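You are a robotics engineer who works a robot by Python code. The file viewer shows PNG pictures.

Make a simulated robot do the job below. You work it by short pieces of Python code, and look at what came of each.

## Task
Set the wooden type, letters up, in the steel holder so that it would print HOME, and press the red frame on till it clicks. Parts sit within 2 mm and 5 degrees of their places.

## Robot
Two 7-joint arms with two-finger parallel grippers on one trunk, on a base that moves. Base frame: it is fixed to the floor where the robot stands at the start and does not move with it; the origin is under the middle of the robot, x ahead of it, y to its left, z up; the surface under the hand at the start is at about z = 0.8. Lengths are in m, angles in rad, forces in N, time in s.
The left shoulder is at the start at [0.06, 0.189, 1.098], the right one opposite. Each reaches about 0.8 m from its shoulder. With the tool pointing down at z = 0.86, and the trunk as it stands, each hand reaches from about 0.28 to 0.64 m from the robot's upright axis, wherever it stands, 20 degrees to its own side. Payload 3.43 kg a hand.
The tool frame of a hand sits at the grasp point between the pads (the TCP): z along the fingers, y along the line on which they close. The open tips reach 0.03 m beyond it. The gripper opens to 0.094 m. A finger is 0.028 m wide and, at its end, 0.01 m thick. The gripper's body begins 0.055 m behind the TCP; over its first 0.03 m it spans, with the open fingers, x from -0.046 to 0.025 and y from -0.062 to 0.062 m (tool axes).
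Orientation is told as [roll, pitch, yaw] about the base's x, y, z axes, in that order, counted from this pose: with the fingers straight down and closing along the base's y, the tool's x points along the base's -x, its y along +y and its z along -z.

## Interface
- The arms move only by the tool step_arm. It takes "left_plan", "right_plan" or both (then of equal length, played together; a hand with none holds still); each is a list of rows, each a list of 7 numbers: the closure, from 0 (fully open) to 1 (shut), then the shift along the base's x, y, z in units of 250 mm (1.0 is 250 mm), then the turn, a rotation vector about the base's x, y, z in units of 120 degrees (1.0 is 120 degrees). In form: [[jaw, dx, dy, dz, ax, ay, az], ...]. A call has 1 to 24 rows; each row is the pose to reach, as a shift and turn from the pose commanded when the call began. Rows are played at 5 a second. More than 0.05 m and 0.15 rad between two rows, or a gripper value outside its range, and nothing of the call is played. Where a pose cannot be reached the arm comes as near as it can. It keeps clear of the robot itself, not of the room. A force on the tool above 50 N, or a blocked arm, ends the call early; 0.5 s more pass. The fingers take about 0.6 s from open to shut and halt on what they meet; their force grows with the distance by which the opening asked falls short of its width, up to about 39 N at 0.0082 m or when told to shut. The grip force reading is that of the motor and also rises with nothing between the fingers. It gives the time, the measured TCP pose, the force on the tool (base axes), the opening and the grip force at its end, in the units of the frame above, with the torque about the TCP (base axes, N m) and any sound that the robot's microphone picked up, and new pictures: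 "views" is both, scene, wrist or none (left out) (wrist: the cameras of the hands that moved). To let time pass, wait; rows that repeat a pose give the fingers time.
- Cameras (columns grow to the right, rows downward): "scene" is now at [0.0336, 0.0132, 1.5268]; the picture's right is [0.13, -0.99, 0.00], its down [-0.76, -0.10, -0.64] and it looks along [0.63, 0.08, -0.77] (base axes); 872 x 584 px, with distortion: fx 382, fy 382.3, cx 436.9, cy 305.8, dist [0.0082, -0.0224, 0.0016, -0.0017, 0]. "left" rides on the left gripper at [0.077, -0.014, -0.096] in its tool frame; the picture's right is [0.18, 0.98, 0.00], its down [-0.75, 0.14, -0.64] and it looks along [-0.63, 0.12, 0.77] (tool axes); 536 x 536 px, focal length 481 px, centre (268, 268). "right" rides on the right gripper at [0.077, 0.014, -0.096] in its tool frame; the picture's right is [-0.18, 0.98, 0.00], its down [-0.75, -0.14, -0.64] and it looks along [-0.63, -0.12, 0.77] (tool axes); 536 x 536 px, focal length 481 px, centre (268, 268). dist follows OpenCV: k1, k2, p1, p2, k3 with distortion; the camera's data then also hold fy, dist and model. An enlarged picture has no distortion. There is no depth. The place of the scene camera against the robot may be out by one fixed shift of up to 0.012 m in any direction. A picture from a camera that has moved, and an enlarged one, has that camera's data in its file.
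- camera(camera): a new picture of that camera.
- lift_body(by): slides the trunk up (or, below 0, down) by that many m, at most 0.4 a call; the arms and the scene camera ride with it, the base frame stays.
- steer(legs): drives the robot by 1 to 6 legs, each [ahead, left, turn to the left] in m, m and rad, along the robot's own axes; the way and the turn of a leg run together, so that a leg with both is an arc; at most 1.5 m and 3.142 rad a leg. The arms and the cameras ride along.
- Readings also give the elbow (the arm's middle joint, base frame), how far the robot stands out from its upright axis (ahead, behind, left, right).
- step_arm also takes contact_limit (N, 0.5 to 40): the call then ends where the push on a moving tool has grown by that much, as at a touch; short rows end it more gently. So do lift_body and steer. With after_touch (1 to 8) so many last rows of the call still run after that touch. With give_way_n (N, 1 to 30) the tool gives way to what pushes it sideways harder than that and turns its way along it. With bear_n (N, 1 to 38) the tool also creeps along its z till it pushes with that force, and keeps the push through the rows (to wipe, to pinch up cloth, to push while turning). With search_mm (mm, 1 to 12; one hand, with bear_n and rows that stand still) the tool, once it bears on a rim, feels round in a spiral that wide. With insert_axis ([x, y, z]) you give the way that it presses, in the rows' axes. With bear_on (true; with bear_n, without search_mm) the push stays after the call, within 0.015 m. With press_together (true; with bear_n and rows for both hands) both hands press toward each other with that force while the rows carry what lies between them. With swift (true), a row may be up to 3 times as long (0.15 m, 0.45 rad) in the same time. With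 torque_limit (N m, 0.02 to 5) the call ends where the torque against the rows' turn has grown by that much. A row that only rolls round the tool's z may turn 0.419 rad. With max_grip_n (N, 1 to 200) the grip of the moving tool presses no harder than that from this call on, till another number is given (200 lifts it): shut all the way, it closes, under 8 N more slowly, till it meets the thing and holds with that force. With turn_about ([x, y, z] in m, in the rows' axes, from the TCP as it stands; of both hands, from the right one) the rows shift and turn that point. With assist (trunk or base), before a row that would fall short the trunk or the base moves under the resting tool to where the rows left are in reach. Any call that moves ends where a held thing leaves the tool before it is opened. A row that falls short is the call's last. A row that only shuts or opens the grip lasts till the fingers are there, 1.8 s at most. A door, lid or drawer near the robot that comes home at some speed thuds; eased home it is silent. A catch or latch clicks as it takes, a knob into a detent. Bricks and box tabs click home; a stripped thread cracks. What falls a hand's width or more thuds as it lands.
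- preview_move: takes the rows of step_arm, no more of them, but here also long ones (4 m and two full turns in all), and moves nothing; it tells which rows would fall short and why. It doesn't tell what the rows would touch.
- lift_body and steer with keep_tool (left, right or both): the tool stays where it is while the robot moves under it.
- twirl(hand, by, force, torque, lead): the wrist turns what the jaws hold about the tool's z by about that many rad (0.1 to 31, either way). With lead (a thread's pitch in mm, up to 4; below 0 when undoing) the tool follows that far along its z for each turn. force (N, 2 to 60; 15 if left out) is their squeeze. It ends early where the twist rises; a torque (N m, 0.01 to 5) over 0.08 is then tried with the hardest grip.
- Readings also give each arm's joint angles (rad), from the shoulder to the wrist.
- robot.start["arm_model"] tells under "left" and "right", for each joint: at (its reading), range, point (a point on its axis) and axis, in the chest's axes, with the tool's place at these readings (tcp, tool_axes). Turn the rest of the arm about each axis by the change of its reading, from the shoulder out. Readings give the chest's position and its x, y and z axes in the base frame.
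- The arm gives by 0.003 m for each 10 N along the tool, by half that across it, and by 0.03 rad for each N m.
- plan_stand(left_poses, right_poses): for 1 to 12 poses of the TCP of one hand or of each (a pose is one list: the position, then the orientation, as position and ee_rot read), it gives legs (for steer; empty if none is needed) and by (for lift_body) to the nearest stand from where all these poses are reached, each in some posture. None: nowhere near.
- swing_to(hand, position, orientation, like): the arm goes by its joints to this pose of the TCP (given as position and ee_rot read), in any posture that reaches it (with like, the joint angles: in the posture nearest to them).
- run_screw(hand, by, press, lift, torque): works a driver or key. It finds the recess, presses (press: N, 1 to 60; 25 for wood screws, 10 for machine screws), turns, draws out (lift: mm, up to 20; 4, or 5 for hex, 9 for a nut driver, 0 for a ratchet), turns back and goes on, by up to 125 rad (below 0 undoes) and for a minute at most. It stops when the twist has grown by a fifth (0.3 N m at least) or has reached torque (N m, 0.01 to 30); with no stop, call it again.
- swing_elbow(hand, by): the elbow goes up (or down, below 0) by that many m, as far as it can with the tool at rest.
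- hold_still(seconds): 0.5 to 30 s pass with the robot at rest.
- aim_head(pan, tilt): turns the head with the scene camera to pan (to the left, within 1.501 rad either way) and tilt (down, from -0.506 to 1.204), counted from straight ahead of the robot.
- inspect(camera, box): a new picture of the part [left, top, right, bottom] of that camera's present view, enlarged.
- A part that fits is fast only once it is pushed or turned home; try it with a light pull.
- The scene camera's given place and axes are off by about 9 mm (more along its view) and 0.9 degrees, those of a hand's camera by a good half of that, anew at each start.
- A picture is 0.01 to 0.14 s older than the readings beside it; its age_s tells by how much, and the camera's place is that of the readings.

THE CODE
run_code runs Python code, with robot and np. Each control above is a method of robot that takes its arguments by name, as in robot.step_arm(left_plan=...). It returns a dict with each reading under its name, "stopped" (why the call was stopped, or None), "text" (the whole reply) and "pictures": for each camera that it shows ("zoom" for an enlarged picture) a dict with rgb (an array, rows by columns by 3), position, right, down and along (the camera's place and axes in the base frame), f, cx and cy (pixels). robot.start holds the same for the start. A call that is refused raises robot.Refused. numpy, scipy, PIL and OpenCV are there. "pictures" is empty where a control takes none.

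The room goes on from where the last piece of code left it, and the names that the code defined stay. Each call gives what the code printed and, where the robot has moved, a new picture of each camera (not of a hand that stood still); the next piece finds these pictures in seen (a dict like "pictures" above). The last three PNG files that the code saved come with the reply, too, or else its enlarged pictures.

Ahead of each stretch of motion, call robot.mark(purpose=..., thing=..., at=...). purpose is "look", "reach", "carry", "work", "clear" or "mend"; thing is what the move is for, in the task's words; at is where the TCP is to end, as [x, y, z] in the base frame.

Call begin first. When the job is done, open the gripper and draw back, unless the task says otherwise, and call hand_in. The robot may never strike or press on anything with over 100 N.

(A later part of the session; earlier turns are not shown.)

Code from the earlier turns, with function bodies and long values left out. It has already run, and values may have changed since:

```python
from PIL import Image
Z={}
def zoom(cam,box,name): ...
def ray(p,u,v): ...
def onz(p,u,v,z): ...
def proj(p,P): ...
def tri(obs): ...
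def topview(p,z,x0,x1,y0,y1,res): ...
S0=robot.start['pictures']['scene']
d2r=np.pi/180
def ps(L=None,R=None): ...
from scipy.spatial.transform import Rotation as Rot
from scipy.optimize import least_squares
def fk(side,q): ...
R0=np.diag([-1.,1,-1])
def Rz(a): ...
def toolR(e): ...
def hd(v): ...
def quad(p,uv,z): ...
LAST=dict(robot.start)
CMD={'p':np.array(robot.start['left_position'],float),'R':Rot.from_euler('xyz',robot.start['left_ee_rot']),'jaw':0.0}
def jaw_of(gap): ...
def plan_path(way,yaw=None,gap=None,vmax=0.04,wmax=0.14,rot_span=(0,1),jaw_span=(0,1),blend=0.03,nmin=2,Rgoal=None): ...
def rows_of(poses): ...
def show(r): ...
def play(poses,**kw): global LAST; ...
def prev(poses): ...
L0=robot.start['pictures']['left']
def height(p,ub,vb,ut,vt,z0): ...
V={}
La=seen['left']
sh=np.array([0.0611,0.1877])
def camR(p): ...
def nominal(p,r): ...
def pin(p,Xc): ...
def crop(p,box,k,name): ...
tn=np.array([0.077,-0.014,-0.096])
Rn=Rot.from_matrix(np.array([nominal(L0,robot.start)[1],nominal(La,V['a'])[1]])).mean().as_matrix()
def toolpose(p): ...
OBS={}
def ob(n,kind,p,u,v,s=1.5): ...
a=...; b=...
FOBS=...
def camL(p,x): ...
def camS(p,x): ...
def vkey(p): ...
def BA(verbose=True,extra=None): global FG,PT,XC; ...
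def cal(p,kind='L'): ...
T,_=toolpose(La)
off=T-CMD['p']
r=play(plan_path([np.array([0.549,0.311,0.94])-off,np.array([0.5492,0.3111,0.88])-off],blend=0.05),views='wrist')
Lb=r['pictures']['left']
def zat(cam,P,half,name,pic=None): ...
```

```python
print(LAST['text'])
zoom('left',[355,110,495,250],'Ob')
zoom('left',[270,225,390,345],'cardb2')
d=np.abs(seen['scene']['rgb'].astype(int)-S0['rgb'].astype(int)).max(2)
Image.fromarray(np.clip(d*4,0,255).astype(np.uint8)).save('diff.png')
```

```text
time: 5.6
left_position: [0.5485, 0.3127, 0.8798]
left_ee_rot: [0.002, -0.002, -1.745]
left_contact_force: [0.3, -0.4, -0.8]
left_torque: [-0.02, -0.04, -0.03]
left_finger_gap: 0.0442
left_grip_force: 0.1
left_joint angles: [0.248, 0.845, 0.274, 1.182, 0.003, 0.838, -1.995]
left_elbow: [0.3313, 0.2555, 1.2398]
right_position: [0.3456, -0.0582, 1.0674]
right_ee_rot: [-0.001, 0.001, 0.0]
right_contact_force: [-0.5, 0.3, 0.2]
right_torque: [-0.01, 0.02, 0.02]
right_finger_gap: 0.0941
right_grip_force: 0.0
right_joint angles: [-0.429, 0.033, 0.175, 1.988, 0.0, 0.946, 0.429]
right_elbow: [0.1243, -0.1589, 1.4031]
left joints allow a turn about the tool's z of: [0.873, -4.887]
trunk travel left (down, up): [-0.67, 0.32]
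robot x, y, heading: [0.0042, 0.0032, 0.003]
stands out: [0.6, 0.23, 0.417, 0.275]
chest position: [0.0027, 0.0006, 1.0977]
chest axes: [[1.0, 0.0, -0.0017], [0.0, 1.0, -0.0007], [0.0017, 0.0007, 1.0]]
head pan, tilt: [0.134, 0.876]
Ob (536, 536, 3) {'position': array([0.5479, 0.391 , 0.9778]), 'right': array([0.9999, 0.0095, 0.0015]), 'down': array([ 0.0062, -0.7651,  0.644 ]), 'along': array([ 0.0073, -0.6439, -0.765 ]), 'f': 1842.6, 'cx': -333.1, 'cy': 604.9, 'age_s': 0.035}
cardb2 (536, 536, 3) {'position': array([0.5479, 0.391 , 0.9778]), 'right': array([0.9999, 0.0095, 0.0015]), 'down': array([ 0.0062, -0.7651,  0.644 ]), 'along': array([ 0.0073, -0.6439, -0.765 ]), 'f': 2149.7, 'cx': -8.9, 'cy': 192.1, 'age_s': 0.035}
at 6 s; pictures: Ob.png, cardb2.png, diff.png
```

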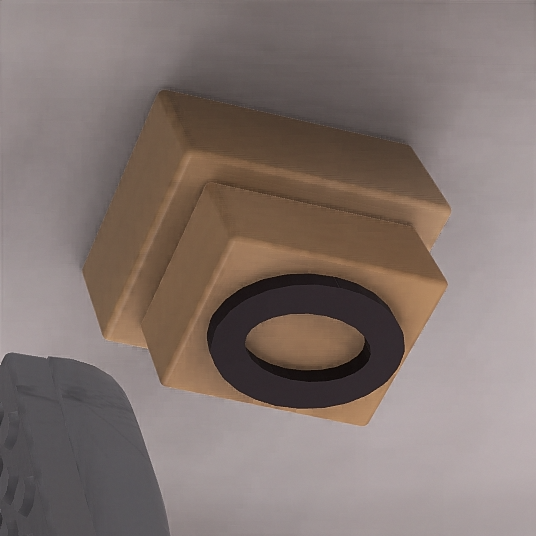

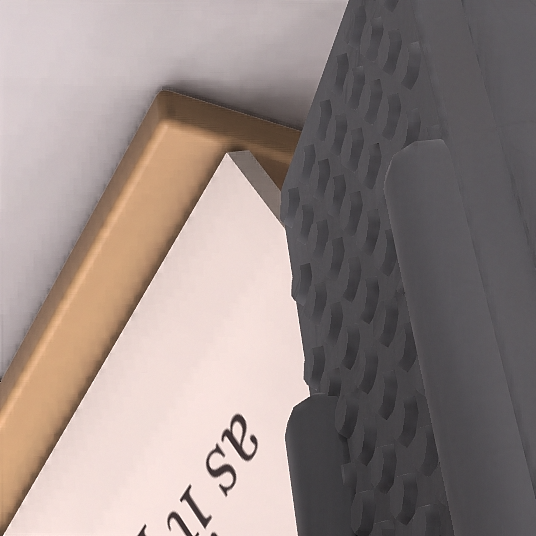

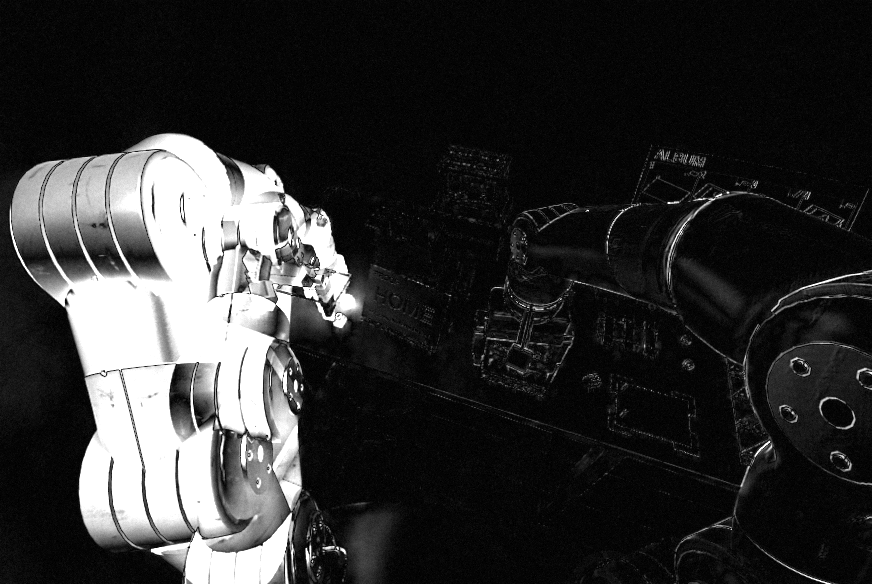

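```python
ob('cb','L',Z['cardb2'],227,152)
BA(False);print(XC,FG,PT['cb'])
ztop=np.mean([PT['O%d'%i][2] for i in (1,2,3,4)]);print(ztop)
Q=quad(cal(Z['Ob']),[(232,237),(449,282),(366,427),(161,384)],ztop)
quad(cal(Z['Oa']),[(219,209),(439,257),(367,432),(156,390)],ztop)
quad(cal(Z['Ol']),[(341,283),(226,246),(174,370),(287,406)],ztop)
print(tri([(cal(Z['Ob']),366,427),(cal(Z['Os'],'S'),575,127)]))
c=Q.mean(0)
prev(plan_path([[c[0],c[1],0.88],[c[0],c[1],0.848]]))
print('card corner in tool',toolR([0,0,-100*d2r]).T@(PT['ct']-[c[0],c[1],0.848]))
```

```text
[ 0.0101 -0.004   0.0002 -0.0056 -0.005  -0.0004 -0.0016  0.0003  0.0038
 -0.0006  0.002   0.0058] [0.0136 0.0007 0.0299] [0.5699 0.2653 0.8109]
0.8274826131232227
c [0.6063 0.3081 0.8275] [(np.float64(21.6), np.float64(-12.1)), (np.float64(16.8), np.float64(-102.3)), (np.float64(21.7), np.float64(167.0)), (np.float64(16.4), np.float64(77.4))]
c [0.5491 0.3109 0.8275] [(np.float64(21.5), np.float64(-10.9)), (np.float64(16.6), np.float64(-100.6)), (np.float64(21.3), np.float64(169.6)), (np.float64(16.7), np.float64(79.9))]
c [0.5484 0.3116 0.8275] [(np.float64(16.3), np.float64(-100.3)), (np.float64(21.5), np.float64(-10.6)), (np.float64(16.5), np.float64(79.2)), (np.float64(21.6), np.float64(170.1))]
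(array([0.6148, 0.298 , 0.8283]), [0.0001875117818591011, 0.00018751178185936118])
4 left hand would fall short: row 3, 4 (row 3: joint 6 at its end (1 is at the shoulder); short by 0.018 m and 0.0 rad; the last pose is in reach with the trunk moved by 0.05 m; with assist the robot looks for a place from which the rows are in reach)
card corner in tool [-0.0592  0.037  -0.0733]
at 6 s; pictures: scene
```

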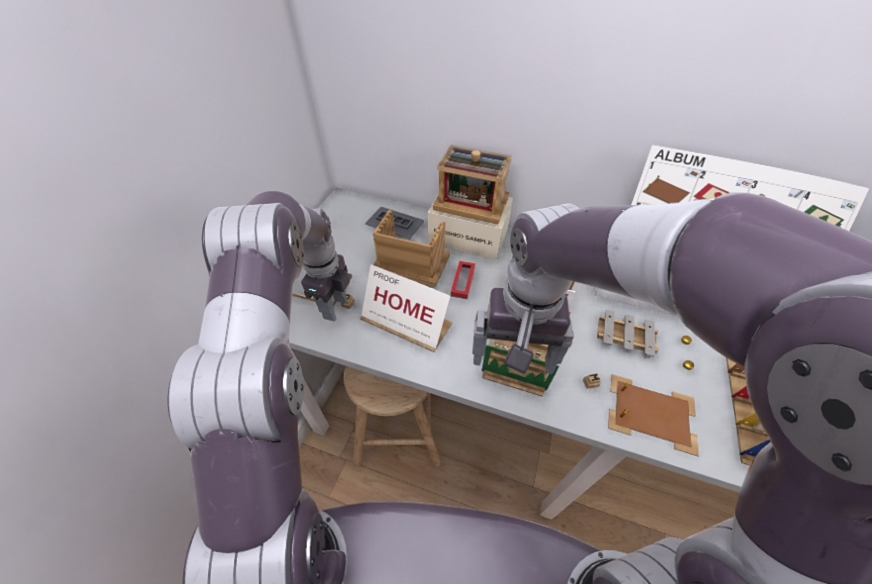

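```python
zoom('left',[0,0,130,130],'baseb')
Ba=cal(Z['base']);Bb=cal(Lb)
print(tri([(Ba,213,151),(Bb,27,92)]),tri([(Ba,234,196),(Bb,39,112)]))
for z in (0.06,0.08,0.12,0.18,0.22,0.25):
    print(z,[onz(Ba,u,v,z)[:2] for u,v in [(213,151),(274,436),(0,28),(0,494),(0,7),(313,170),(344,370),(327,120),(357,340),(307,5),(365,385),(230,0)]])
Sf=cal(Z['floor'],'S')
for n,(u,v) in dict(f1=(236,300),f2=(426,299),f1n=(236,306),f2n=(428,305),tl=(153,229),w1=(50,336),w2=(150,172),tl2=(703,432)).items(): print(n,onz(Sf,u,v,0))
for z in (0.12,0.15,0.18): print(z,onz(Sf,252,246,z),onz(Sf,398,245,z),onz(Sf,240,246,z),onz(Sf,408,245,z))
zt=0.802
print('rim',[onz(cal(Z['h'],'S'),u,v,zt+0.016) for u,v in [(234,236),(566,341),(629,267)]])
quad(cal(Z['M'],'S'),[(1248-872,808-583),(1384-872,785-583),(1430-872,873-583),(1302-872,898-583)],ztop)
quad(cal(Z['E'],'S'),[(358,279),(465,230)],ztop)
quad(cal(Z['H2'],'S'),[(313,263),(406,305),(467,241),(377,202)],ztop)
quad(cal(Z['fr'],'S'),[(370,68),(556,99),(468,461),(268,425)],zt+0.018)
```

```text
baseb (536, 536, 3) {'position': array([0.5479, 0.391 , 0.9778]), 'right': array([0.9999, 0.0095, 0.0015]), 'down': array([ 0.0062, -0.7651,  0.644 ]), 'along': array([ 0.0073, -0.6439, -0.765 ]), 'f': 1984.4, 'cx': 1105.0, 'cy': 1105.0, 'age_s': 0.035}
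(array([0.1847, 0.1318, 0.2584]), [0.0008811298524935575, 0.0008811298524935969]) (array([0.1917, 0.0981, 0.2544]), [0.002061428004681626, 0.002061428004681614])
0.06 [array([0.1163, 0.0668]), array([ 0.1152, -0.24  ]), array([-0.0446,  0.1686]), array([-0.2168, -0.3208]), array([-0.0389,  0.1848]), array([0.2061, 0.0503]), array([ 0.2048, -0.1578]), array([0.2261, 0.095 ]), array([ 0.2234, -0.123 ]), array([0.2236, 0.1884]), array([ 0.2247, -0.1755]), array([0.1587, 0.1917])]
0.08 [array([0.1232, 0.0733]), array([ 0.1221, -0.2276]), array([-0.0346,  0.173 ]), array([-0.2034, -0.3068]), array([-0.0289,  0.189 ]), array([0.2112, 0.0571]), array([ 0.21 , -0.147]), array([0.2309, 0.1009]), array([ 0.2282, -0.1128]), array([0.2284, 0.1925]), array([ 0.2295, -0.1643]), array([0.1648, 0.1957])]
0.12 [array([0.1371, 0.0862]), array([ 0.136 , -0.2027]), array([-0.0145,  0.182 ]), array([-0.1766, -0.2788]), array([-0.0091,  0.1973]), array([0.2216, 0.0706]), array([ 0.2204, -0.1253]), array([0.2405, 0.1128]), array([ 0.2379, -0.0925]), array([0.2381, 0.2007]), array([ 0.2391, -0.142 ]), array([0.177 , 0.2038])]
0.18 [array([0.1578, 0.1056]), array([ 0.1568, -0.1654]), array([0.0157, 0.1954]), array([-0.1364, -0.2368]), array([0.0208, 0.2098]), array([0.2371, 0.091 ]), array([ 0.236 , -0.0928]), array([0.2548, 0.1305]), array([ 0.2524, -0.062 ]), array([0.2526, 0.2129]), array([ 0.2536, -0.1085]), array([0.1953, 0.2159])]
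0.22 [array([0.1716, 0.1185]), array([ 0.1707, -0.1405]), array([0.0358, 0.2044]), array([-0.1095, -0.2087]), array([0.0406, 0.2181]), array([0.2474, 0.1045]), array([ 0.2463, -0.0711]), array([0.2643, 0.1423]), array([ 0.262 , -0.0417]), array([0.2622, 0.2211]), array([ 0.2632, -0.0861]), array([0.2074, 0.2239])]
0.25 [array([0.182 , 0.1282]), array([ 0.1811, -0.1219]), array([0.0509, 0.2111]), array([-0.0894, -0.1877]), array([0.0555, 0.2243]), array([0.2552, 0.1147]), array([ 0.2541, -0.0549]), array([0.2715, 0.1512]), array([ 0.2693, -0.0265]), array([0.2695, 0.2273]), array([ 0.2704, -0.0693]), array([0.2166, 0.2299])]
f1 [0.4641 0.38   0.    ]
f2 [0.5043 0.0787 0.    ]
f1n [0.4551 0.3776 0.    ]
f2n [0.4955 0.0744 0.    ]
tl [0.5589 0.5482 0.    ]
w1 [0.3741 0.6543 0.    ]
w2 [0.6563 0.5854 0.    ]
tl2 [ 0.3684 -0.349   0.    ]
0.12 [0.5113 0.3476 0.12  ] [0.5412 0.1264 0.12  ] [0.509  0.3658 0.12  ] [0.5431 0.1112 0.12  ]
0.15 [0.5012 0.3405 0.15  ] [0.5304 0.124  0.15  ] [0.4989 0.3583 0.15  ] [0.5323 0.1092 0.15  ]
0.18 [0.491  0.3334 0.18  ] [0.5196 0.1216 0.18  ] [0.4888 0.3508 0.18  ] [0.5214 0.1071 0.18  ]
rim [array([0.932, 0.314, 0.818]), array([0.8982, 0.2136, 0.818 ]), array([0.9322, 0.2019, 0.818 ])]
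c [ 0.4601 -0.2539  0.8275] [(np.float64(23.1), np.float64(-72.4)), (np.float64(16.0), np.float64(-161.8)), (np.float64(21.7), np.float64(108.9)), (np.float64(16.6), np.float64(23.0))]
c [0.8998 0.4708 0.8275] [(np.float64(27.3), np.float64(-42.1)), (np.float64(27.3), np.float64(137.9))]
c [0.5632 0.5155 0.8275] [(np.float64(22.4), np.float64(-109.2)), (np.float64(16.7), np.float64(-16.4)), (np.float64(21.7), np.float64(71.3)), (np.float64(16.5), np.float64(161.0))]
c [0.7173 0.0359 0.82  ] [(np.float64(42.9), np.float64(-96.4)), (np.float64(111.9), np.float64(174.2)), (np.float64(43.1), np.float64(83.6)), (np.float64(111.8), np.float64(-6.0))]
at 6 s; pictures: baseb.png
```

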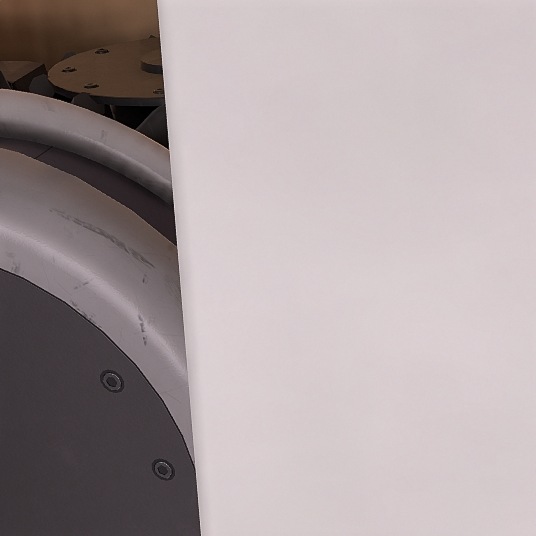

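```python
poly=np.array([(0.247,0.13),(0.229,0.21),(-0.23,0.21),(-0.23,-0.21),(0.229,-0.21),(0.247,-0.13)])
def segd(p,a,b):
    t=np.clip((p-a)@(b-a)/((b-a)@(b-a)),0,1);return np.linalg.norm(p-a-t*(b-a))
def clear(x,y,h):
    R=Rz(h)[:2,:2];Pq=poly@R.T+[x,y]
    def dp(p):
        p=np.array(p);d=min(segd(p,Pq[i],Pq[(i+1)%6]) for i in range(6))
        l=R.T@(p-[x,y]);return -d if (abs(l[1])<0.21 and -0.23<l[0]<0.235) else d
    f1=dp((0.466,0.38))-0.014;f2=dp((0.507,0.079))-0.014
    n=np.array([0.991,0.135]);st=min(n@(np.array([0.495,0.345])-q) for q in Pq if 0.06<q[1]<0.38 or q[0]<0.3)-0.01
    nw=np.array([0.2013,0.9795]);w=min(nw@(np.array([0.5,0.622])-q) for q in Pq)
    return np.array([f1,f2,st,w])
tg=dict(far=(0.944,0.294),E=(0.90,0.471),M=(0.46,-0.254),H=(0.563,0.5155))
def shoulder(x,y,h): return np.array([x,y])+Rz(h)[:2,:2]@[0.0575,0.1845]
for lim in (0.535,0.54,0.545,0.55):
    out=[]
    for h in np.arange(-90,-55,1.0):
        for x in np.arange(0.17,0.26,0.004):
            for y in np.arange(0.2,0.33,0.005):
                s=shoulder(x,y,h*d2r);D={k:np.linalg.norm(np.array(v)-s) for k,v in tg.items()}
                if max(D['far'],D['E'],D['M']-0.003)>lim or hd(np.array(tg['H'])-s)-h>125: continue
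                c=clear(x,y,h*d2r);out.append((c.min(),x,y,h,c,D))
    if out: print(lim,max(out,key=lambda a:a[0]))
print(clear(0.215,0.26,-80*d2r),shoulder(0.215,0.26,-80*d2r),clear(0.21,0.335,-76*d2r),shoulder(0.21,0.335,-76*d2r))
# reach with the trunk 0.08 higher == targets 0.08 lower now
for d in (0.545,0.55,0.555,0.56):
    q=sh+d*np.array([np.cos(0.3),np.sin(0.3)])
    poses=[(CMD['jaw'],np.array([q[0],q[1],z]),CMD['R'],CMD['yaw']) for z in np.arange(0.90,0.66,-0.02)]
    print(d,end=' ');prev(poses)
```

```text
0.535 (np.float64(0.013798783431596523), np.float64(0.21800000000000005), np.float64(0.25500000000000006), np.float64(-67.0), array([0.0531, 0.028 , 0.0138, 0.1077]), {'far': np.float64(0.5340684258307052), 'E': np.float64(0.5277798346631875), 'M': np.float64(0.530494081001563), 'H': np.float64(0.28559028676630327)})
0.54 (np.float64(0.02002071426348337), np.float64(0.21400000000000005), np.float64(0.26000000000000006), np.float64(-68.0), array([0.0546, 0.032 , 0.02  , 0.1044]), {'far': np.float64(0.5377027395582421), 'E': np.float64(0.5306040420858129), 'M': np.float64(0.5324856700054922), 'H': np.float64(0.28620710627295753)})
0.545 (np.float64(0.03135118569037423), np.float64(0.20600000000000004), np.float64(0.2800000000000001), np.float64(-70.0), array([0.0545, 0.0482, 0.0314, 0.0882]), {'far': np.float64(0.5449828489203447), 'E': np.float64(0.532972662158868), 'M': np.float64(0.5464811418127477), 'H': np.float64(0.2795593514073173)})
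0.55 (np.float64(0.0384828674134659), np.float64(0.20200000000000004), np.float64(0.2800000000000001), np.float64(-71.0), array([0.0582, 0.0477, 0.0385, 0.0901]), {'far': np.float64(0.5488944108287297), 'E': np.float64(0.5377648988435986), 'M': np.float64(0.5435800219458593), 'H': np.float64(0.28456194600845786)})
[0.044  0.0321 0.0601 0.1208] [0.4067 0.2354] [0.0353 0.0786 0.0401 0.0413] [0.4029 0.3238]
0.545 12 left hand would fall short: row 1 (row 1: joint 6 at its end (1 is at the shoulder); short by 0.01 m and 0.0 rad; another posture of the arm reaches the last pose; with assist the robot looks for a place from which the rows are in reach)
0.55 12 left hand would fall short: row 1, 2 (row 1: joint 6 at its end (1 is at the shoulder); short by 0.016 m and 0.0 rad; another posture of the arm reaches the last pose; with assist the robot looks for a place from which the rows are in reach)
0.555 12 left hand would fall short: row 1, 2, 3 (row 1: joint 6 at its end (1 is at the shoulder); short by 0.02 m and 0.0 rad; another posture of the arm reaches the last pose; with assist the robot looks for a place from which the rows are in reach)
0.56 12 left hand would fall short: row 1, 2, 3, 4, 12 (row 1: joint 6 at its end (1 is at the shoulder); short by 0.026 m and 0.0 rad; the last pose is in reach with the trunk moved by -0.05 m; with assist the robot looks for a place from which the rows are in reach)
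at 6 s; pictures: scene
```

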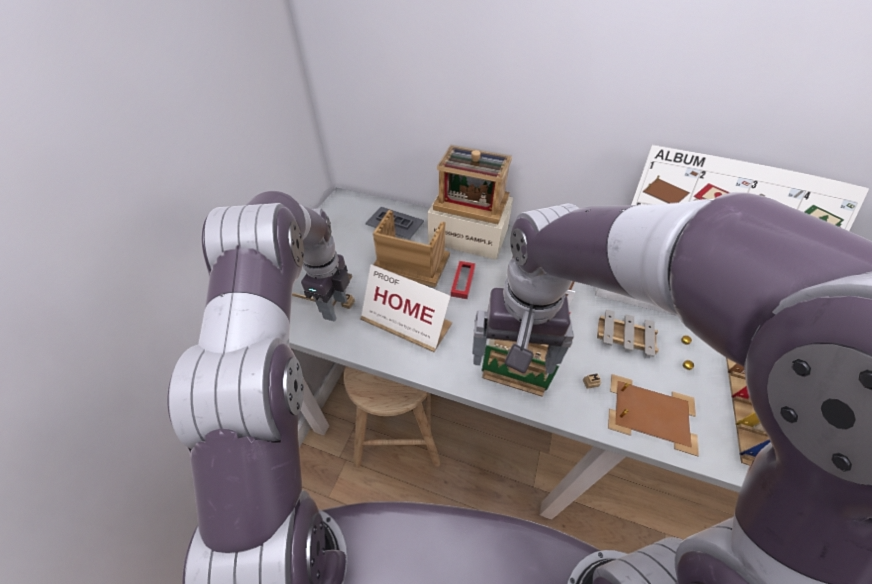

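```python
robot.mark(purpose="reach",thing="wooden type O",at=[0.606,0.308,0.849])
def drive(legs,**kw):
    global LAST
    b0=np.array(LAST['robot x, y, heading'])
    r=robot.steer(legs=legs,**kw);LAST=r
    b1=np.array(r['robot x, y, heading']);dh=b1[2]-b0[2]
    if 'keep_tool' not in kw:
        CMD['p']=Rz(dh)@(CMD['p']-np.r_[b0[:2],0])+np.r_[b1[:2],0];CMD['R']=Rot.from_euler('z',dh)*CMD['R'];CMD['yaw']+=dh
    show(r);print(b1,r['stands out'],CMD['p'],CMD['yaw']);return r
r=drive([[0.058,-0.004,0.0]])
Lc=robot.camera(camera='left')['pictures']['left']
def tp(p):
    T,R=toolpose(p);e=Rot.from_matrix(R@R0).as_euler('xyz');print('tool',T,'rpy deg',np.degrees(e),'cmd',CMD['p']);return T,e
tp(Lc)
zat('left',[0.6063,0.3081,0.817],70,'Oc',Lc)
```

```text
{'time': 7.1, 'stopped': None, 'left_position': [0.6049, 0.3077, 0.8805], 'left_ee_rot': [0.004, 0.0, -1.745], 'left_contact_force': [-0.3, -0.5, 0.0], 'left_torque': [0.01, -0.02, -0.01], 'left_finger_gap': 0.0442, 'left_grip_force': 0.0, 'left_joint angles': [0.248, 0.841, 0.276, 1.185, 0.003, 0.834, -1.995], 'chest position': [0.0586, -0.0042, 1.0972]}
[0.0578 0.0005 0.004 ] [0.599, 0.247, 0.417, 0.275] [0.6033 0.3109 0.8791] -1.7443292519943296
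tool [0.6064 0.3074 0.8821] rpy deg [   0.2471   -0.1114 -100.0126] cmd [0.6033 0.3109 0.8791]
Oc (536, 536, 3) {'position': array([0.6056, 0.3859, 0.9779]), 'right': array([0.9999, 0.0111, 0.0041]), 'down': array([ 0.0058, -0.7656,  0.6433]), 'along': array([ 0.0102, -0.6432, -0.7656]), 'f': 1842.6, 'cx': 245.0, 'cy': 643.2, 'age_s': 0.039}
at 7 s; pictures: scene, right, left, Oc.png
```

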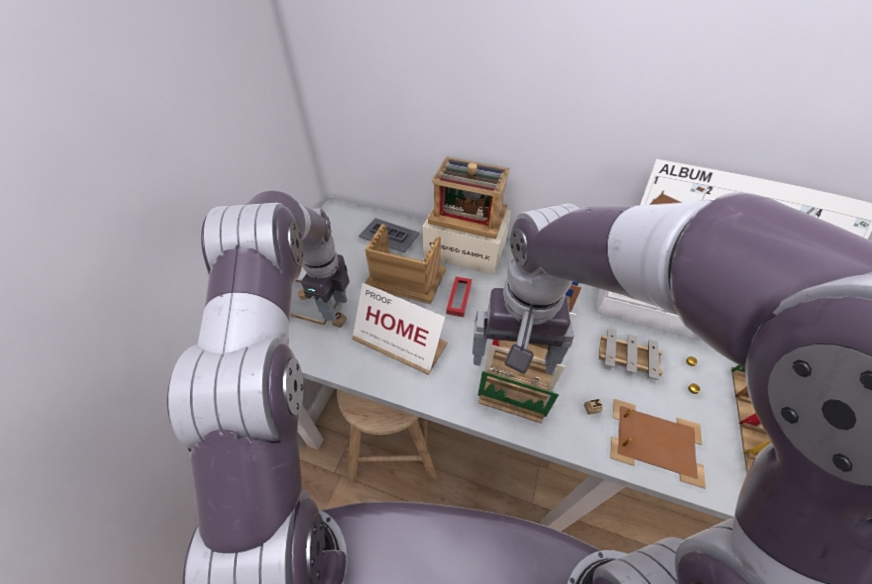

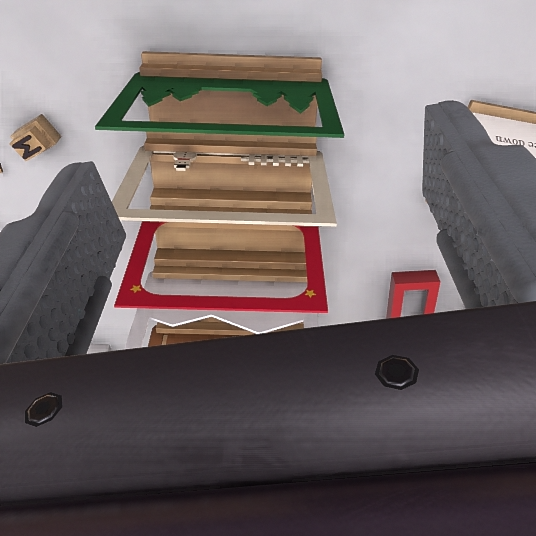

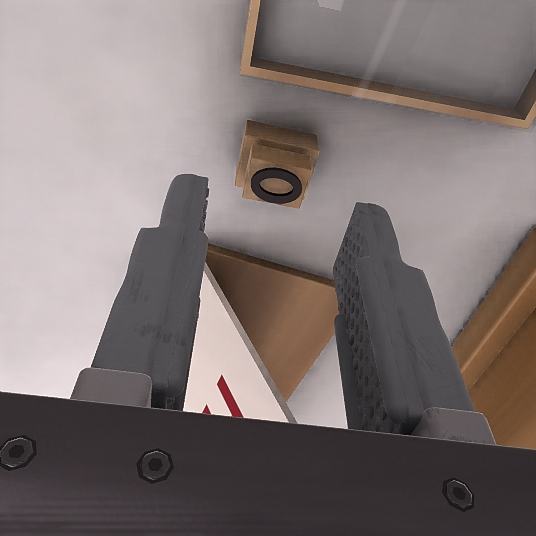

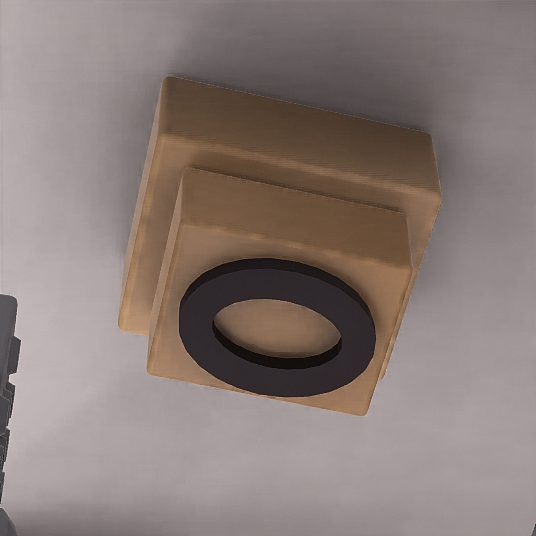

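```python
uvb=[(232,237),(449,282),(366,427),(161,384)];uvc=[(181,224),(413,268),(366,416),(146,373)]
for i,(a,b) in enumerate(zip(uvb,uvc)):
    print(tri([(cal(Z['Ob']),*a),(cal(Z['Oc']),*b)]))
Q=quad(cal(Z['Oc']),uvc,ztop)
# block model: centre x,y, ztop, yaw, a,b (top half sizes), A,B (foot half sizes), h1 (top step), h2 (total)
def bpt(m,lvl,sx,sy):
    a,b=(m[4],m[5]) if lvl<2 else (m[6],m[7]);z=m[2]-[0,m[8],m[8],m[9]][lvl]
    return np.array([m[0],m[1],z])+Rz(m[3])@[sx*a,sy*b,0]
ob_=[('Ob',0,-1,1,232,237),('Ob',0,1,1,449,282),('Ob',0,1,-1,366,427),('Ob',0,-1,-1,161,384),('Ob',1,-1,1,207,182),('Ob',1,1,1,411,223),('Ob',1,-1,-1,141,322),('Ob',2,-1,1,189,153),('Ob',2,1,1,452,210),('Ob',2,-1,-1,105,339),('Ob',3,-1,1,161,89),('Ob',3,1,1,409,144),('Ob',3,-1,-1,82,268),
('Oc',0,-1,1,181,224),('Oc',0,1,1,413,268),('Oc',0,1,-1,366,416),('Oc',0,-1,-1,146,373),('Oc',1,-1,1,184,167),('Oc',1,1,1,405,211),('Oc',2,-1,1,159,139),('Oc',2,1,1,442,196),('Oc',2,-1,-1,118,328),('Oc',3,-1,1,165,75),('Oc',3,1,1,432,131)]
def rb(m,use): 
    return np.r_[np.ravel([proj(cal(Z[n]),bpt(m,l,sx,sy))[0]-[u,v] for n,l,sx,sy,u,v in ob_ if n in use]),(m[2]-ztop)/0.001]
for use in (('Ob','Oc'),('Ob',),('Oc',)):
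    s=least_squares(rb,[0.606,0.308,ztop,-0.2,0.011,0.0085,0.014,0.011,0.011,0.025],args=(use,),x_scale=0.001)
    print(s.x[:3],np.degrees(s.x[3]),s.x[4:]*1000,np.sqrt(np.mean(s.fun**2)))
```

```text
(array([0.5982, 0.3172, 0.8254]), [9.406043390300665e-05, 9.40604339030101e-05])
(array([0.6196, 0.3128, 0.8255]), [3.3155603844987755e-05, 3.31556038450107e-05])
(array([0.6161, 0.2962, 0.8251]), [0.0001761711572293724, 0.00017617115722934738])
(array([0.5946, 0.3011, 0.8253]), [9.092415999028091e-05, 9.092415999023968e-05])
c [0.6071 0.3082 0.8275] [(np.float64(21.5), np.float64(-11.4)), (np.float64(16.4), np.float64(-102.2)), (np.float64(21.7), np.float64(167.5)), (np.float64(16.0), np.float64(77.2))]
[0.6072 0.3069 0.8255] -12.330232825381582 [10.92    8.3065 13.8533 10.7134 11.1245 25.1864] 1.2652616052581673
[0.6063 0.3082 0.8275] -12.49905113758303 [10.7559  8.236  13.62   10.6044 10.9547 24.7633] 1.0773307945362718
[0.6071 0.3082 0.8275] -12.131599044166562 [10.7953  8.1222 13.7385 10.4461 11.1027 25.2968] 0.9806575409307591
at 7 s; pictures: none, as the robot has not moved
```

```python
def sync(p):
    """take the camera-derived tool pose as the commanded one (moves are relative)"""
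    T,R=toolpose(p);CMD['p']=T.copy();CMD['R']=Rot.from_matrix(R@R0)
    y=CMD['R'].as_euler('xyz')[2];CMD['yaw']=y+2*np.pi*np.round((CMD['yaw']-y)/(2*np.pi))
sync(Lc)
def with_jaw(poses,j,n=1): return poses+[(j,)+tuple(poses[-1][1:])]*n
pp=plan_path([[0.6071,0.3072,0.8475]],yaw=-102.3*d2r,gap=0.036,vmax=0.015)
r=play(with_jaw(pp,1.0),max_grip_n=20,views='wrist')
Ld=r['pictures']['left'];tp(Ld)
zoom('left',[200,130,360,290],'Og')
zat('scene',[0.607,0.307,0.825],22,'Ogs')
```

```text
{'time': 9.2, 'stopped': None, 'left_position': [0.6075, 0.3073, 0.8443], 'left_ee_rot': [0.0, 0.001, -1.786], 'left_contact_force': [0.1, 0.7, 1.7], 'left_torque': [0.02, -0.01, 0.01], 'left_finger_gap': 0.0212, 'left_grip_force': 12.6, 'left_joint angles': [0.246, 0.918, 0.29, 1.145, 0.0, 0.789, -2.032], 'chest position': [0.0588, -0.0041, 1.0972]}
  > left joints allow a turn about the tool's z of: [0.873, -4.887]
  err mm [ 0.4  0.1 -3.2]
tool [0.6088 0.308  0.8457] rpy deg [   0.0307   -0.0292 -102.3136] cmd [0.6071 0.3072 0.8475]
Og (536, 536, 3) {'position': array([0.6115, 0.3863, 0.9417]), 'right': array([ 0.9995, -0.0292,  0.0006]), 'down': array([-0.0227, -0.7666,  0.6417]), 'along': array([-0.0181, -0.6414, -0.767 ]), 'f': 1612.3, 'cx': 227.8, 'cy': 462.3, 'age_s': 0.019}
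Ogs (583, 872, 3) {'position': array([0.0919, 0.0089, 1.5268]), 'right': array([ 0.1332, -0.9911,  0.0005]), 'down': array([-0.7628, -0.1028, -0.6385]), 'along': array([ 0.6328,  0.0847, -0.7697]), 'f': 4952.4, 'cx': 1702.2, 'cy': 147.4, 'age_s': 0.029}
at 9 s; pictures: scene, left, Og.png, Ogs.png
```

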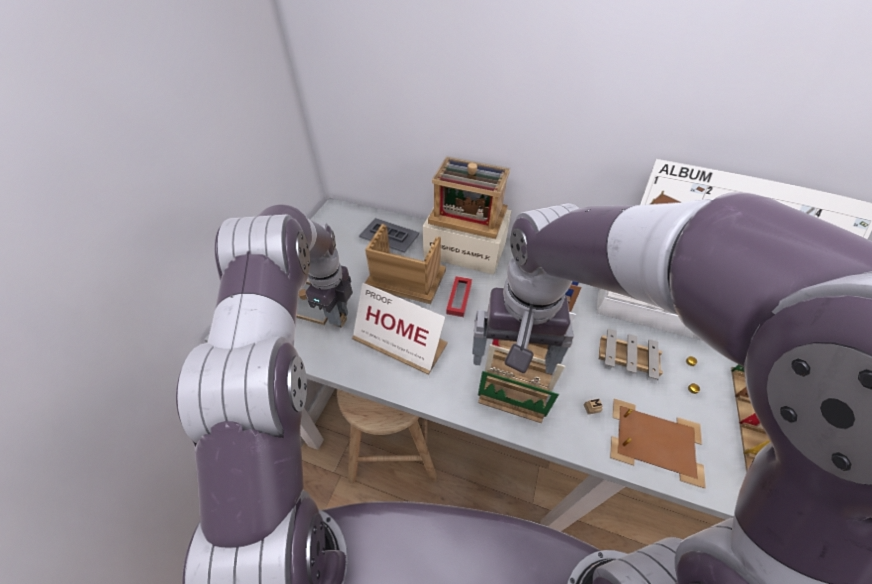

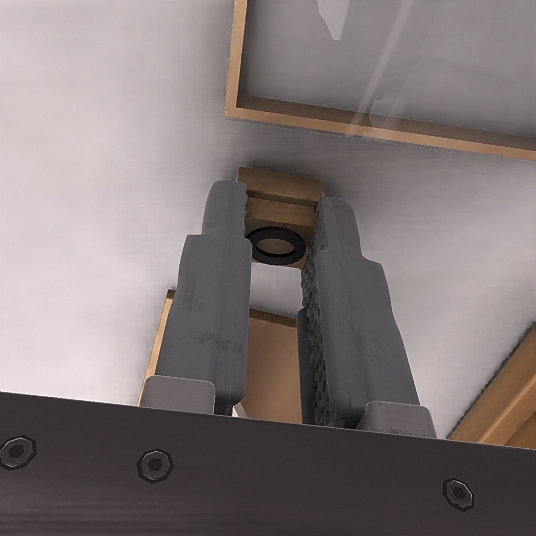

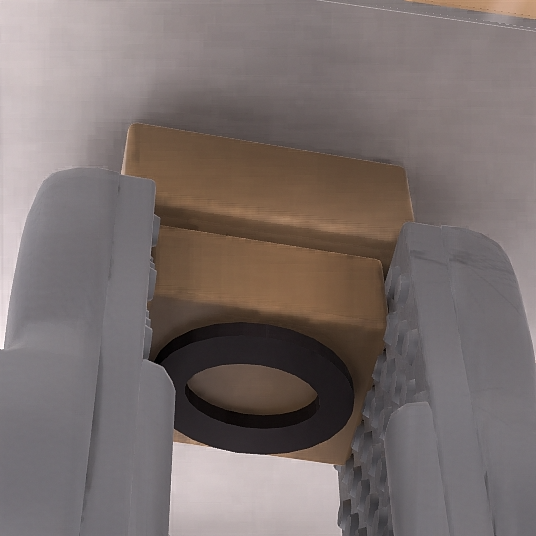

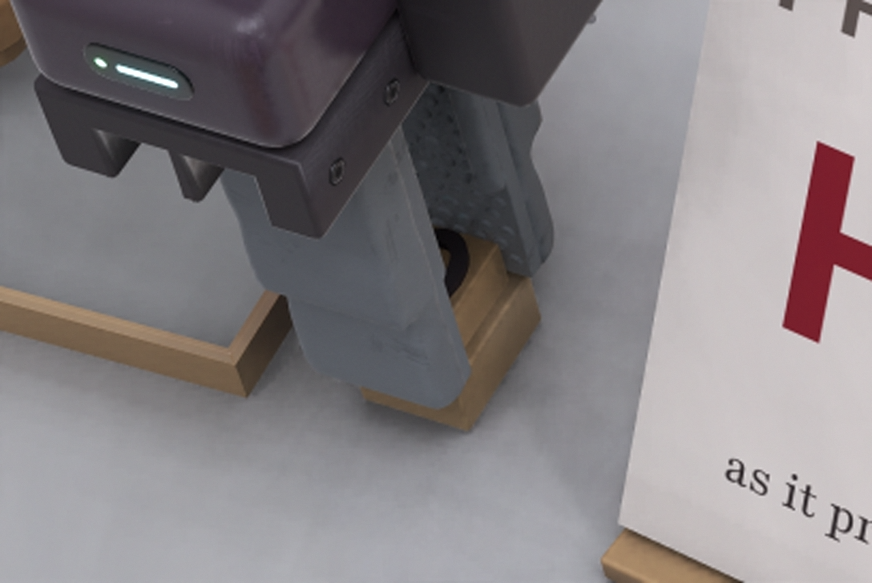

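```python
DIM=[0.011,0.0084,0.01395,0.01085,0.0112,0.0254]
def fitblock(p,pts,x0,zsig=0.0007,kind='L'):
    c=cal(p,kind)
    f=lambda m: np.r_[np.ravel([proj(c,bpt(np.r_[m,DIM],l,sx,sy))[0]-[u,v] for l,sx,sy,u,v in pts])/1.5,(m[2]-x0[2])/zsig]
    s=least_squares(f,x0,x_scale=0.001);m=s.x
    print('block',m[:3],'hd',np.degrees(m[3]),'rms',1.5*np.sqrt(np.mean(s.fun**2)))
    if kind=='L':
        T,R=toolpose(p);print('  in tool mm',1000*R.T@(m[:3]-T),'rel hd',np.degrees(m[3])-hd(R[:,1]))
    return m
pts=[(3,-1,1,131,123),(3,1,1,404,166),(0,1,1,385,322),(0,1,-1,345,465),(1,1,1,381,260)]
mO=fitblock(Z['Og'],pts,[0.607,0.307,0.826,-0.2]);fitblock(Z['Og'],pts,[0.607,0.307,0.826,-0.2],0.01)
def arc(b0,b1):
    th=b1[2]-b0[2];d=Rz(-b0[2])[:2,:2]@(np.array(b1[:2])-b0[:2])
    Vm=lambda t: np.array([[np.sin(t),-(1-np.cos(t))],[1-np.cos(t),np.sin(t)]])/t
    al=np.linalg.solve(Vm(th),d)
    path=[np.r_[b0[:2]+Rz(b0[2])[:2,:2]@Vm(th*f)@al*f,b0[2]+th*f] for f in np.linspace(0.1,1,10)]
    return [float(al[0]),float(al[1]),float(th)],path
leg,path=arc(np.array([0.0575,-0.002,0.002]),[0.204,0.275,-70.5*d2r]);print(leg)
b0=np.array([0.0575,-0.002,0.002]);poses=[]
for b in path:
    rel=Rz(-b[2])@(np.array([0.6088,0.308,0.846])-np.r_[b[:2],0]);y=-102.3*d2r-b[2]
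    print(b,clear(*b),np.linalg.norm(shoulder(*b)-[0.6088,0.308]))
    poses.append((1.0,rel+np.r_[b0[:2],0],Rot.from_euler('z',y),y))
prev(poses)
# H as it will be seen from that stand
b=path[-1];poses2=list(poses)
for P,y in (((0.68,0.45,0.87),-60),((0.563,0.5155,0.80),-18.5),((0.563,0.5155,0.718),-18.5)):
    rel=Rz(-b[2])@(np.array(P)-np.r_[b[:2],0]);y=y*d2r-b[2];poses2.append((1.0,rel+np.r_[b0[:2],0],Rot.from_euler('z',y),y))
prev(poses2)
```

```text
block [0.6084 0.3067 0.8234] hd -11.771827244292055 rms 2.732665919529893
  in tool mm [-1.335  -0.0909 22.3536] rel hd 0.5417705001455886
block [0.6085 0.3056 0.8217] hd -11.869530165033838 rms 1.6890636154048104
  in tool mm [-2.3759  0.2183 24.0314] rel hd 0.44406757940380537
[-0.042563593900500823, 0.33137982736700783, -1.2324571226560024]
[ 0.0552  0.0313 -0.1212] [0.2166 0.1817 0.1933 0.4402] 0.4847125030784946
[ 0.0571  0.0646 -0.2445] [0.2013 0.1721 0.1712 0.4157] 0.4580173121321107
[ 0.063   0.0975 -0.3677] [0.1896 0.1604 0.1496 0.3568] 0.42989222870389904
[ 0.0729  0.1294 -0.491 ] [0.1823 0.1484 0.1287 0.3018] 0.4005090028794601
[ 0.0867  0.1598 -0.6142] [0.1746 0.1357 0.1089 0.2515] 0.37006811602362216
[ 0.1041  0.1883 -0.7375] [0.1613 0.1209 0.0905 0.2066] 0.3388097192529619
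[ 0.1248  0.2145 -0.8607] [0.1426 0.104  0.0737 0.1679] 0.30703168658238295
[ 0.1487  0.2378 -0.984 ] [0.119  0.0853 0.0588 0.1359] 0.27512006666537575
[ 0.1752  0.2581 -1.1072] [0.0906 0.0651 0.046  0.1112] 0.24360138343471172
[ 0.204   0.275  -1.2305] [0.058  0.0438 0.0356 0.0941] 0.21323280875260894
10 every row is in reach
13 every row is in reach
at 9 s; pictures: scene
```

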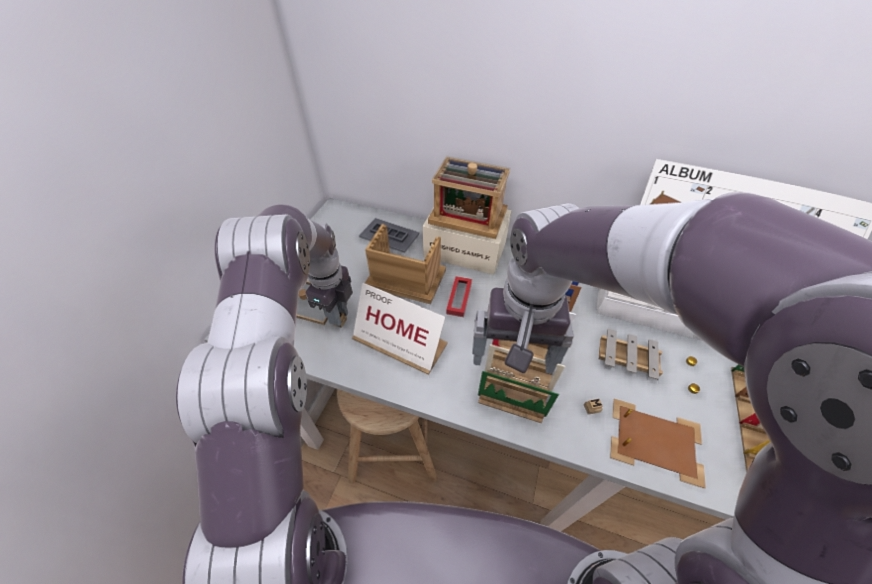

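```python
robot.mark(purpose="carry",thing="wooden type O",at=[0.928,0.246,0.853])
r=robot.lift_body(by=0.13);LAST=r;show(r)
assert not r['stopped'] and 0.018<r['left_finger_gap']<0.024
Le=robot.camera(camera='left')['pictures']['left'];tp(Le)
Se=robot.camera(camera='scene')['pictures']['scene']
zat('scene',[0.932,0.258,0.815],24,'h2',Se)
zat('scene',[0.717,0.036,0.815],26,'fr2',Se)
zoom('left',[200,130,360,290],'Og2')
r=drive([leg],keep_tool='left')
```

```text
{'time': 11.4, 'stopped': None, 'left_position': [0.6077, 0.3084, 0.9751], 'left_ee_rot': [-0.001, 0.0, -1.785], 'left_contact_force': [0.7, 0.1, 0.8], 'left_torque': [-0.01, 0.0, 0.01], 'left_finger_gap': 0.0209, 'left_grip_force': 18.7, 'left_joint angles': [0.246, 0.922, 0.286, 1.148, 0.0, 0.785, -2.032], 'chest position': [0.0589, -0.0023, 1.226]}
tool [0.6083 0.3062 0.9746] rpy deg [  -0.0536   -0.1568 -102.3422] cmd [0.6071 0.3072 0.8475]
h2 (583, 872, 3) {'position': array([0.0927, 0.0091, 1.6565]), 'right': array([ 0.1332, -0.9911,  0.0005]), 'down': array([-0.763 , -0.1028, -0.6382]), 'along': array([ 0.6325,  0.0846, -0.7699]), 'f': 4632.2, 'cx': 967.8, 'cy': 798.4, 'age_s': 0.046}
fr2 (583, 872, 3) {'position': array([0.0927, 0.0091, 1.6565]), 'right': array([ 0.1332, -0.9911,  0.0005]), 'down': array([-0.763 , -0.1028, -0.6382]), 'along': array([ 0.6325,  0.0846, -0.7699]), 'f': 4283.9, 'cx': 204.6, 'cy': 54.2, 'age_s': 0.046}
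Og2 (536, 536, 3) {'position': array([0.6112, 0.3847, 1.0704]), 'right': array([ 0.9995, -0.0296, -0.0012]), 'down': array([-0.0219, -0.7655,  0.6432]), 'along': array([-0.02  , -0.6429, -0.7658]), 'f': 1612.3, 'cx': 227.8, 'cy': 462.3, 'age_s': 0.036}
{'time': 21.6, 'stopped': None, 'left_position': [0.6101, 0.3167, 0.9762], 'left_ee_rot': [-0.003, -0.001, -1.778], 'left_contact_force': [-0.1, -0.7, -0.4], 'left_torque': [-0.04, 0.0, -0.04], 'left_finger_gap': 0.0209, 'left_grip_force': 18.4, 'left_joint angles': [1.372, 0.119, 0.82, 2.189, -0.073, 0.016, -1.852], 'chest position': [0.2093, 0.2778, 1.2271]}
  > cut short: leg 1
[ 0.2101  0.2769 -1.223 ] [0.396, 0.265, 0.447, 0.274] [0.6071 0.3072 0.8475] -1.785471824790199
at 22 s; pictures: scene, right, left, h2.png, fr2.png, Og2.png
```

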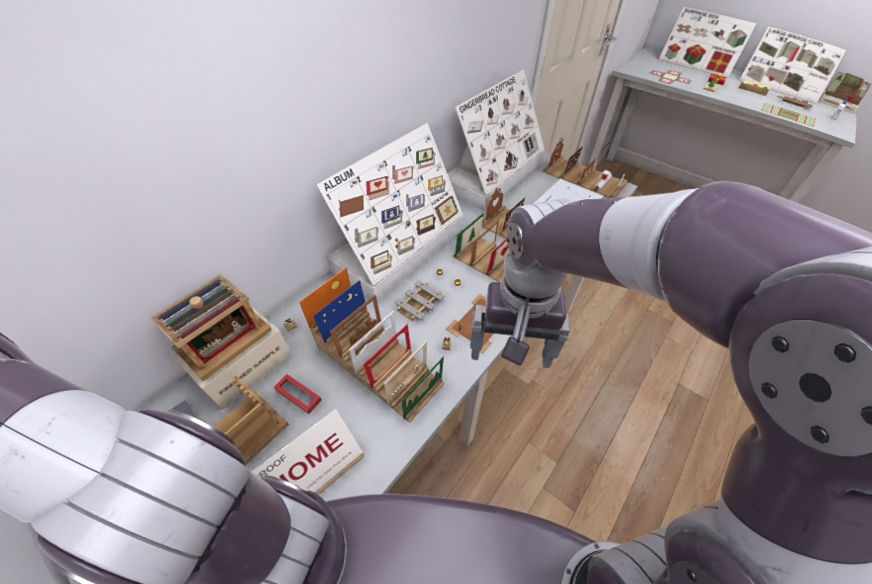

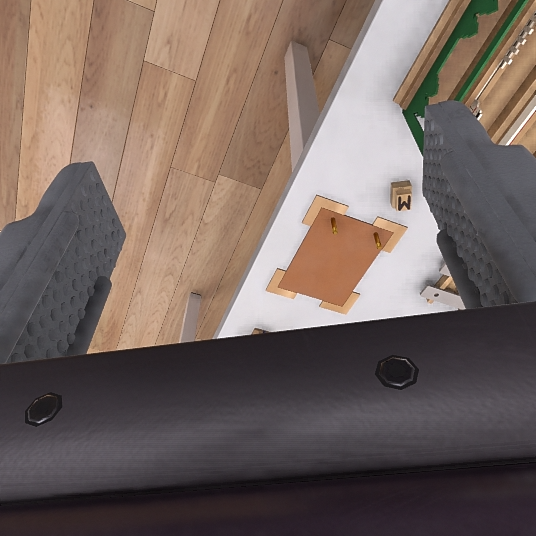

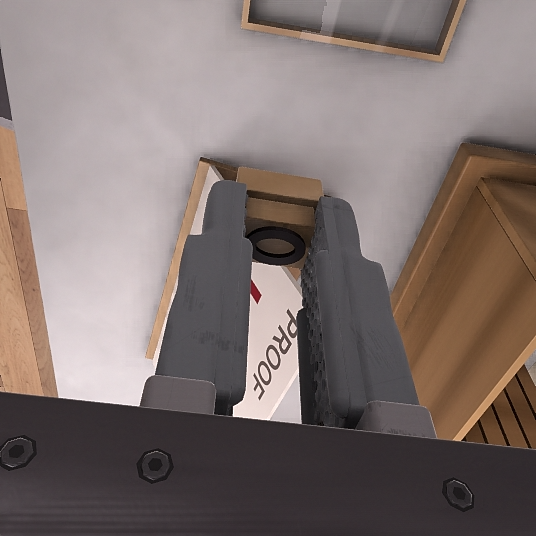

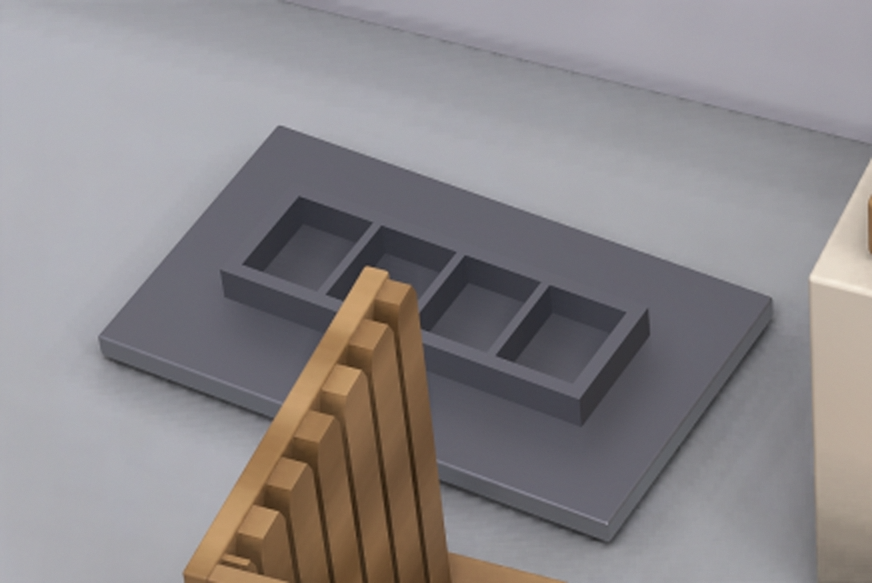

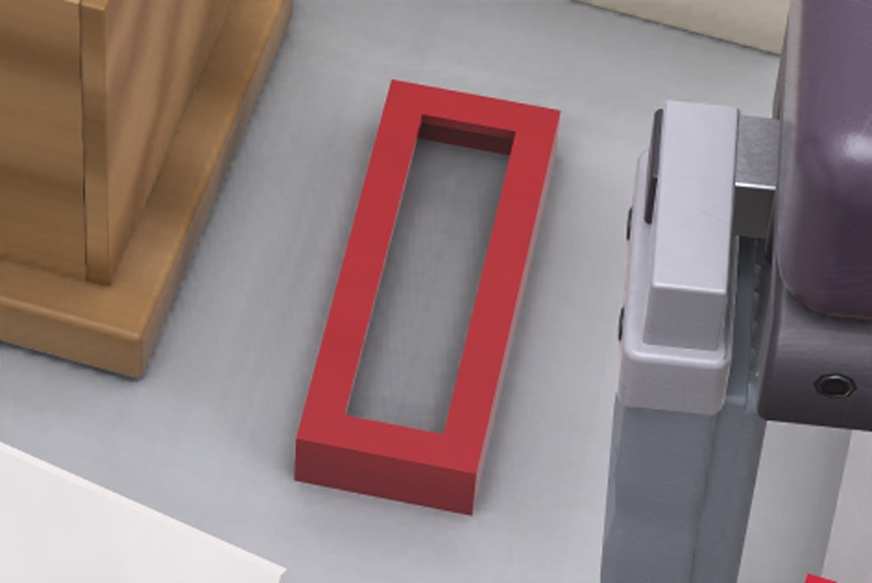

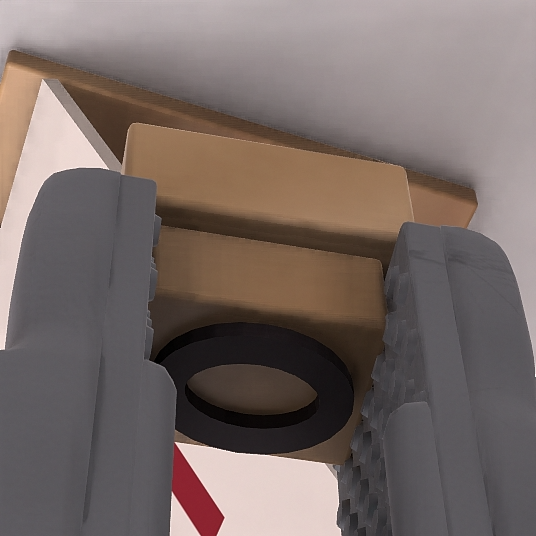

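```python
print(LAST['text'])
Sg=seen['scene'];Lg=seen['left'];Rg=seen['right']
a=zoom('scene',[268,308,313,338],'X1');b=zoom('scene',[425,328,470,358],'M2')
c=zoom('right',[215,290,305,380],'X2');d=zoom('right',[355,150,445,240],'Mr')
im=np.zeros((583+536,1744,3),np.uint8);im[:583,:872]=a['rgb'];im[:583,872:]=b['rgb'];im[583:,:536]=c['rgb'];im[583:,872:872+536]=d['rgb']
Image.fromarray(im).save('all.png')
zoom('scene',[150,255,480,495],'mid')
zoom('scene',[420,130,660,330],'far')
```

```text
time: 21.6
left_position: [0.6101, 0.3167, 0.9762]
left_ee_rot: [-0.003, -0.001, -1.778]
left_contact_force: [-0.1, -0.7, -0.4]
left_torque: [-0.04, 0.0, -0.04]
left_finger_gap: 0.0209
left_grip_force: 18.4
left_joint angles: [1.372, 0.119, 0.82, 2.189, -0.073, 0.016, -1.852]
left_elbow: [0.5701, 0.3105, 1.4528]
right_position: [0.2706, -0.0656, 1.1978]
right_ee_rot: [-0.001, 0.004, -1.222]
right_contact_force: [-1.1, 0.7, 1.0]
right_torque: [-0.02, -0.03, 0.01]
right_finger_gap: 0.0941
right_grip_force: 0.1
right_joint angles: [-0.429, 0.047, 0.155, 1.997, 0.0, 0.942, 0.429]
right_elbow: [0.1027, 0.1076, 1.5337]
trunk travel left (down, up): [-0.8, 0.19]
robot x, y, heading: [0.2101, 0.2769, -1.223]
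stands out: [0.396, 0.265, 0.447, 0.274]
chest position: [0.2093, 0.2778, 1.2271]
chest axes: [[0.3398, -0.9405, -0.0002], [0.9405, 0.3398, -0.0013], [0.0013, 0.0002, 1.0]]
head pan, tilt: [0.134, 0.876]
cut short: leg 1
X1 (583, 872, 3) {'position': array([0.232 , 0.2523, 1.6569]), 'right': array([-0.8868, -0.4621,  0.0013]), 'down': array([-0.356 ,  0.6815, -0.6394]), 'along': array([ 0.2946, -0.5675, -0.7689]), 'f': 4952.4, 'cx': 2328.0, 'cy': 70.4, 'age_s': 0.041}
M2 (583, 872, 3) {'position': array([0.232 , 0.2523, 1.6569]), 'right': array([-0.8868, -0.4621,  0.0013]), 'down': array([-0.356 ,  0.6815, -0.6394]), 'along': array([ 0.2946, -0.5675, -0.7689]), 'f': 4952.4, 'cx': 298.0, 'cy': -189.9, 'age_s': 0.041}
X2 (536, 536, 3) {'position': array([0.2591, 0.0127, 1.2952]), 'right': array([ 0.9871,  0.1603, -0.0006]), 'down': array([ 0.1233, -0.7568,  0.642 ]), 'along': array([ 0.1025, -0.6337, -0.7667]), 'f': 2866.3, 'cx': 315.6, 'cy': -131.0, 'age_s': 0.017}
Mr (536, 536, 3) {'position': array([0.2591, 0.0127, 1.2952]), 'right': array([ 0.9871,  0.1603, -0.0006]), 'down': array([ 0.1233, -0.7568,  0.642 ]), 'along': array([ 0.1025, -0.6337, -0.7667]), 'f': 2866.3, 'cx': -518.1, 'cy': 702.8, 'age_s': 0.017}
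mid (583, 872, 3) {'position': array([0.232 , 0.2523, 1.6569]), 'right': array([-0.8868, -0.4621,  0.0013]), 'down': array([-0.356 ,  0.6815, -0.6394]), 'along': array([ 0.2946, -0.5675, -0.7689]), 'f': 926.9, 'cx': 732.3, 'cy': 124.0, 'age_s': 0.041}
far (583, 872, 3) {'position': array([0.232 , 0.2523, 1.6569]), 'right': array([-0.8868, -0.4621,  0.0013]), 'down': array([-0.356 ,  0.6815, -0.6394]), 'along': array([ 0.2946, -0.5675, -0.7689]), 'f': 1107.9, 'cx': 134.4, 'cy': 513.4, 'age_s': 0.041}
at 22 s; pictures: all.png, mid.png, far.png
```

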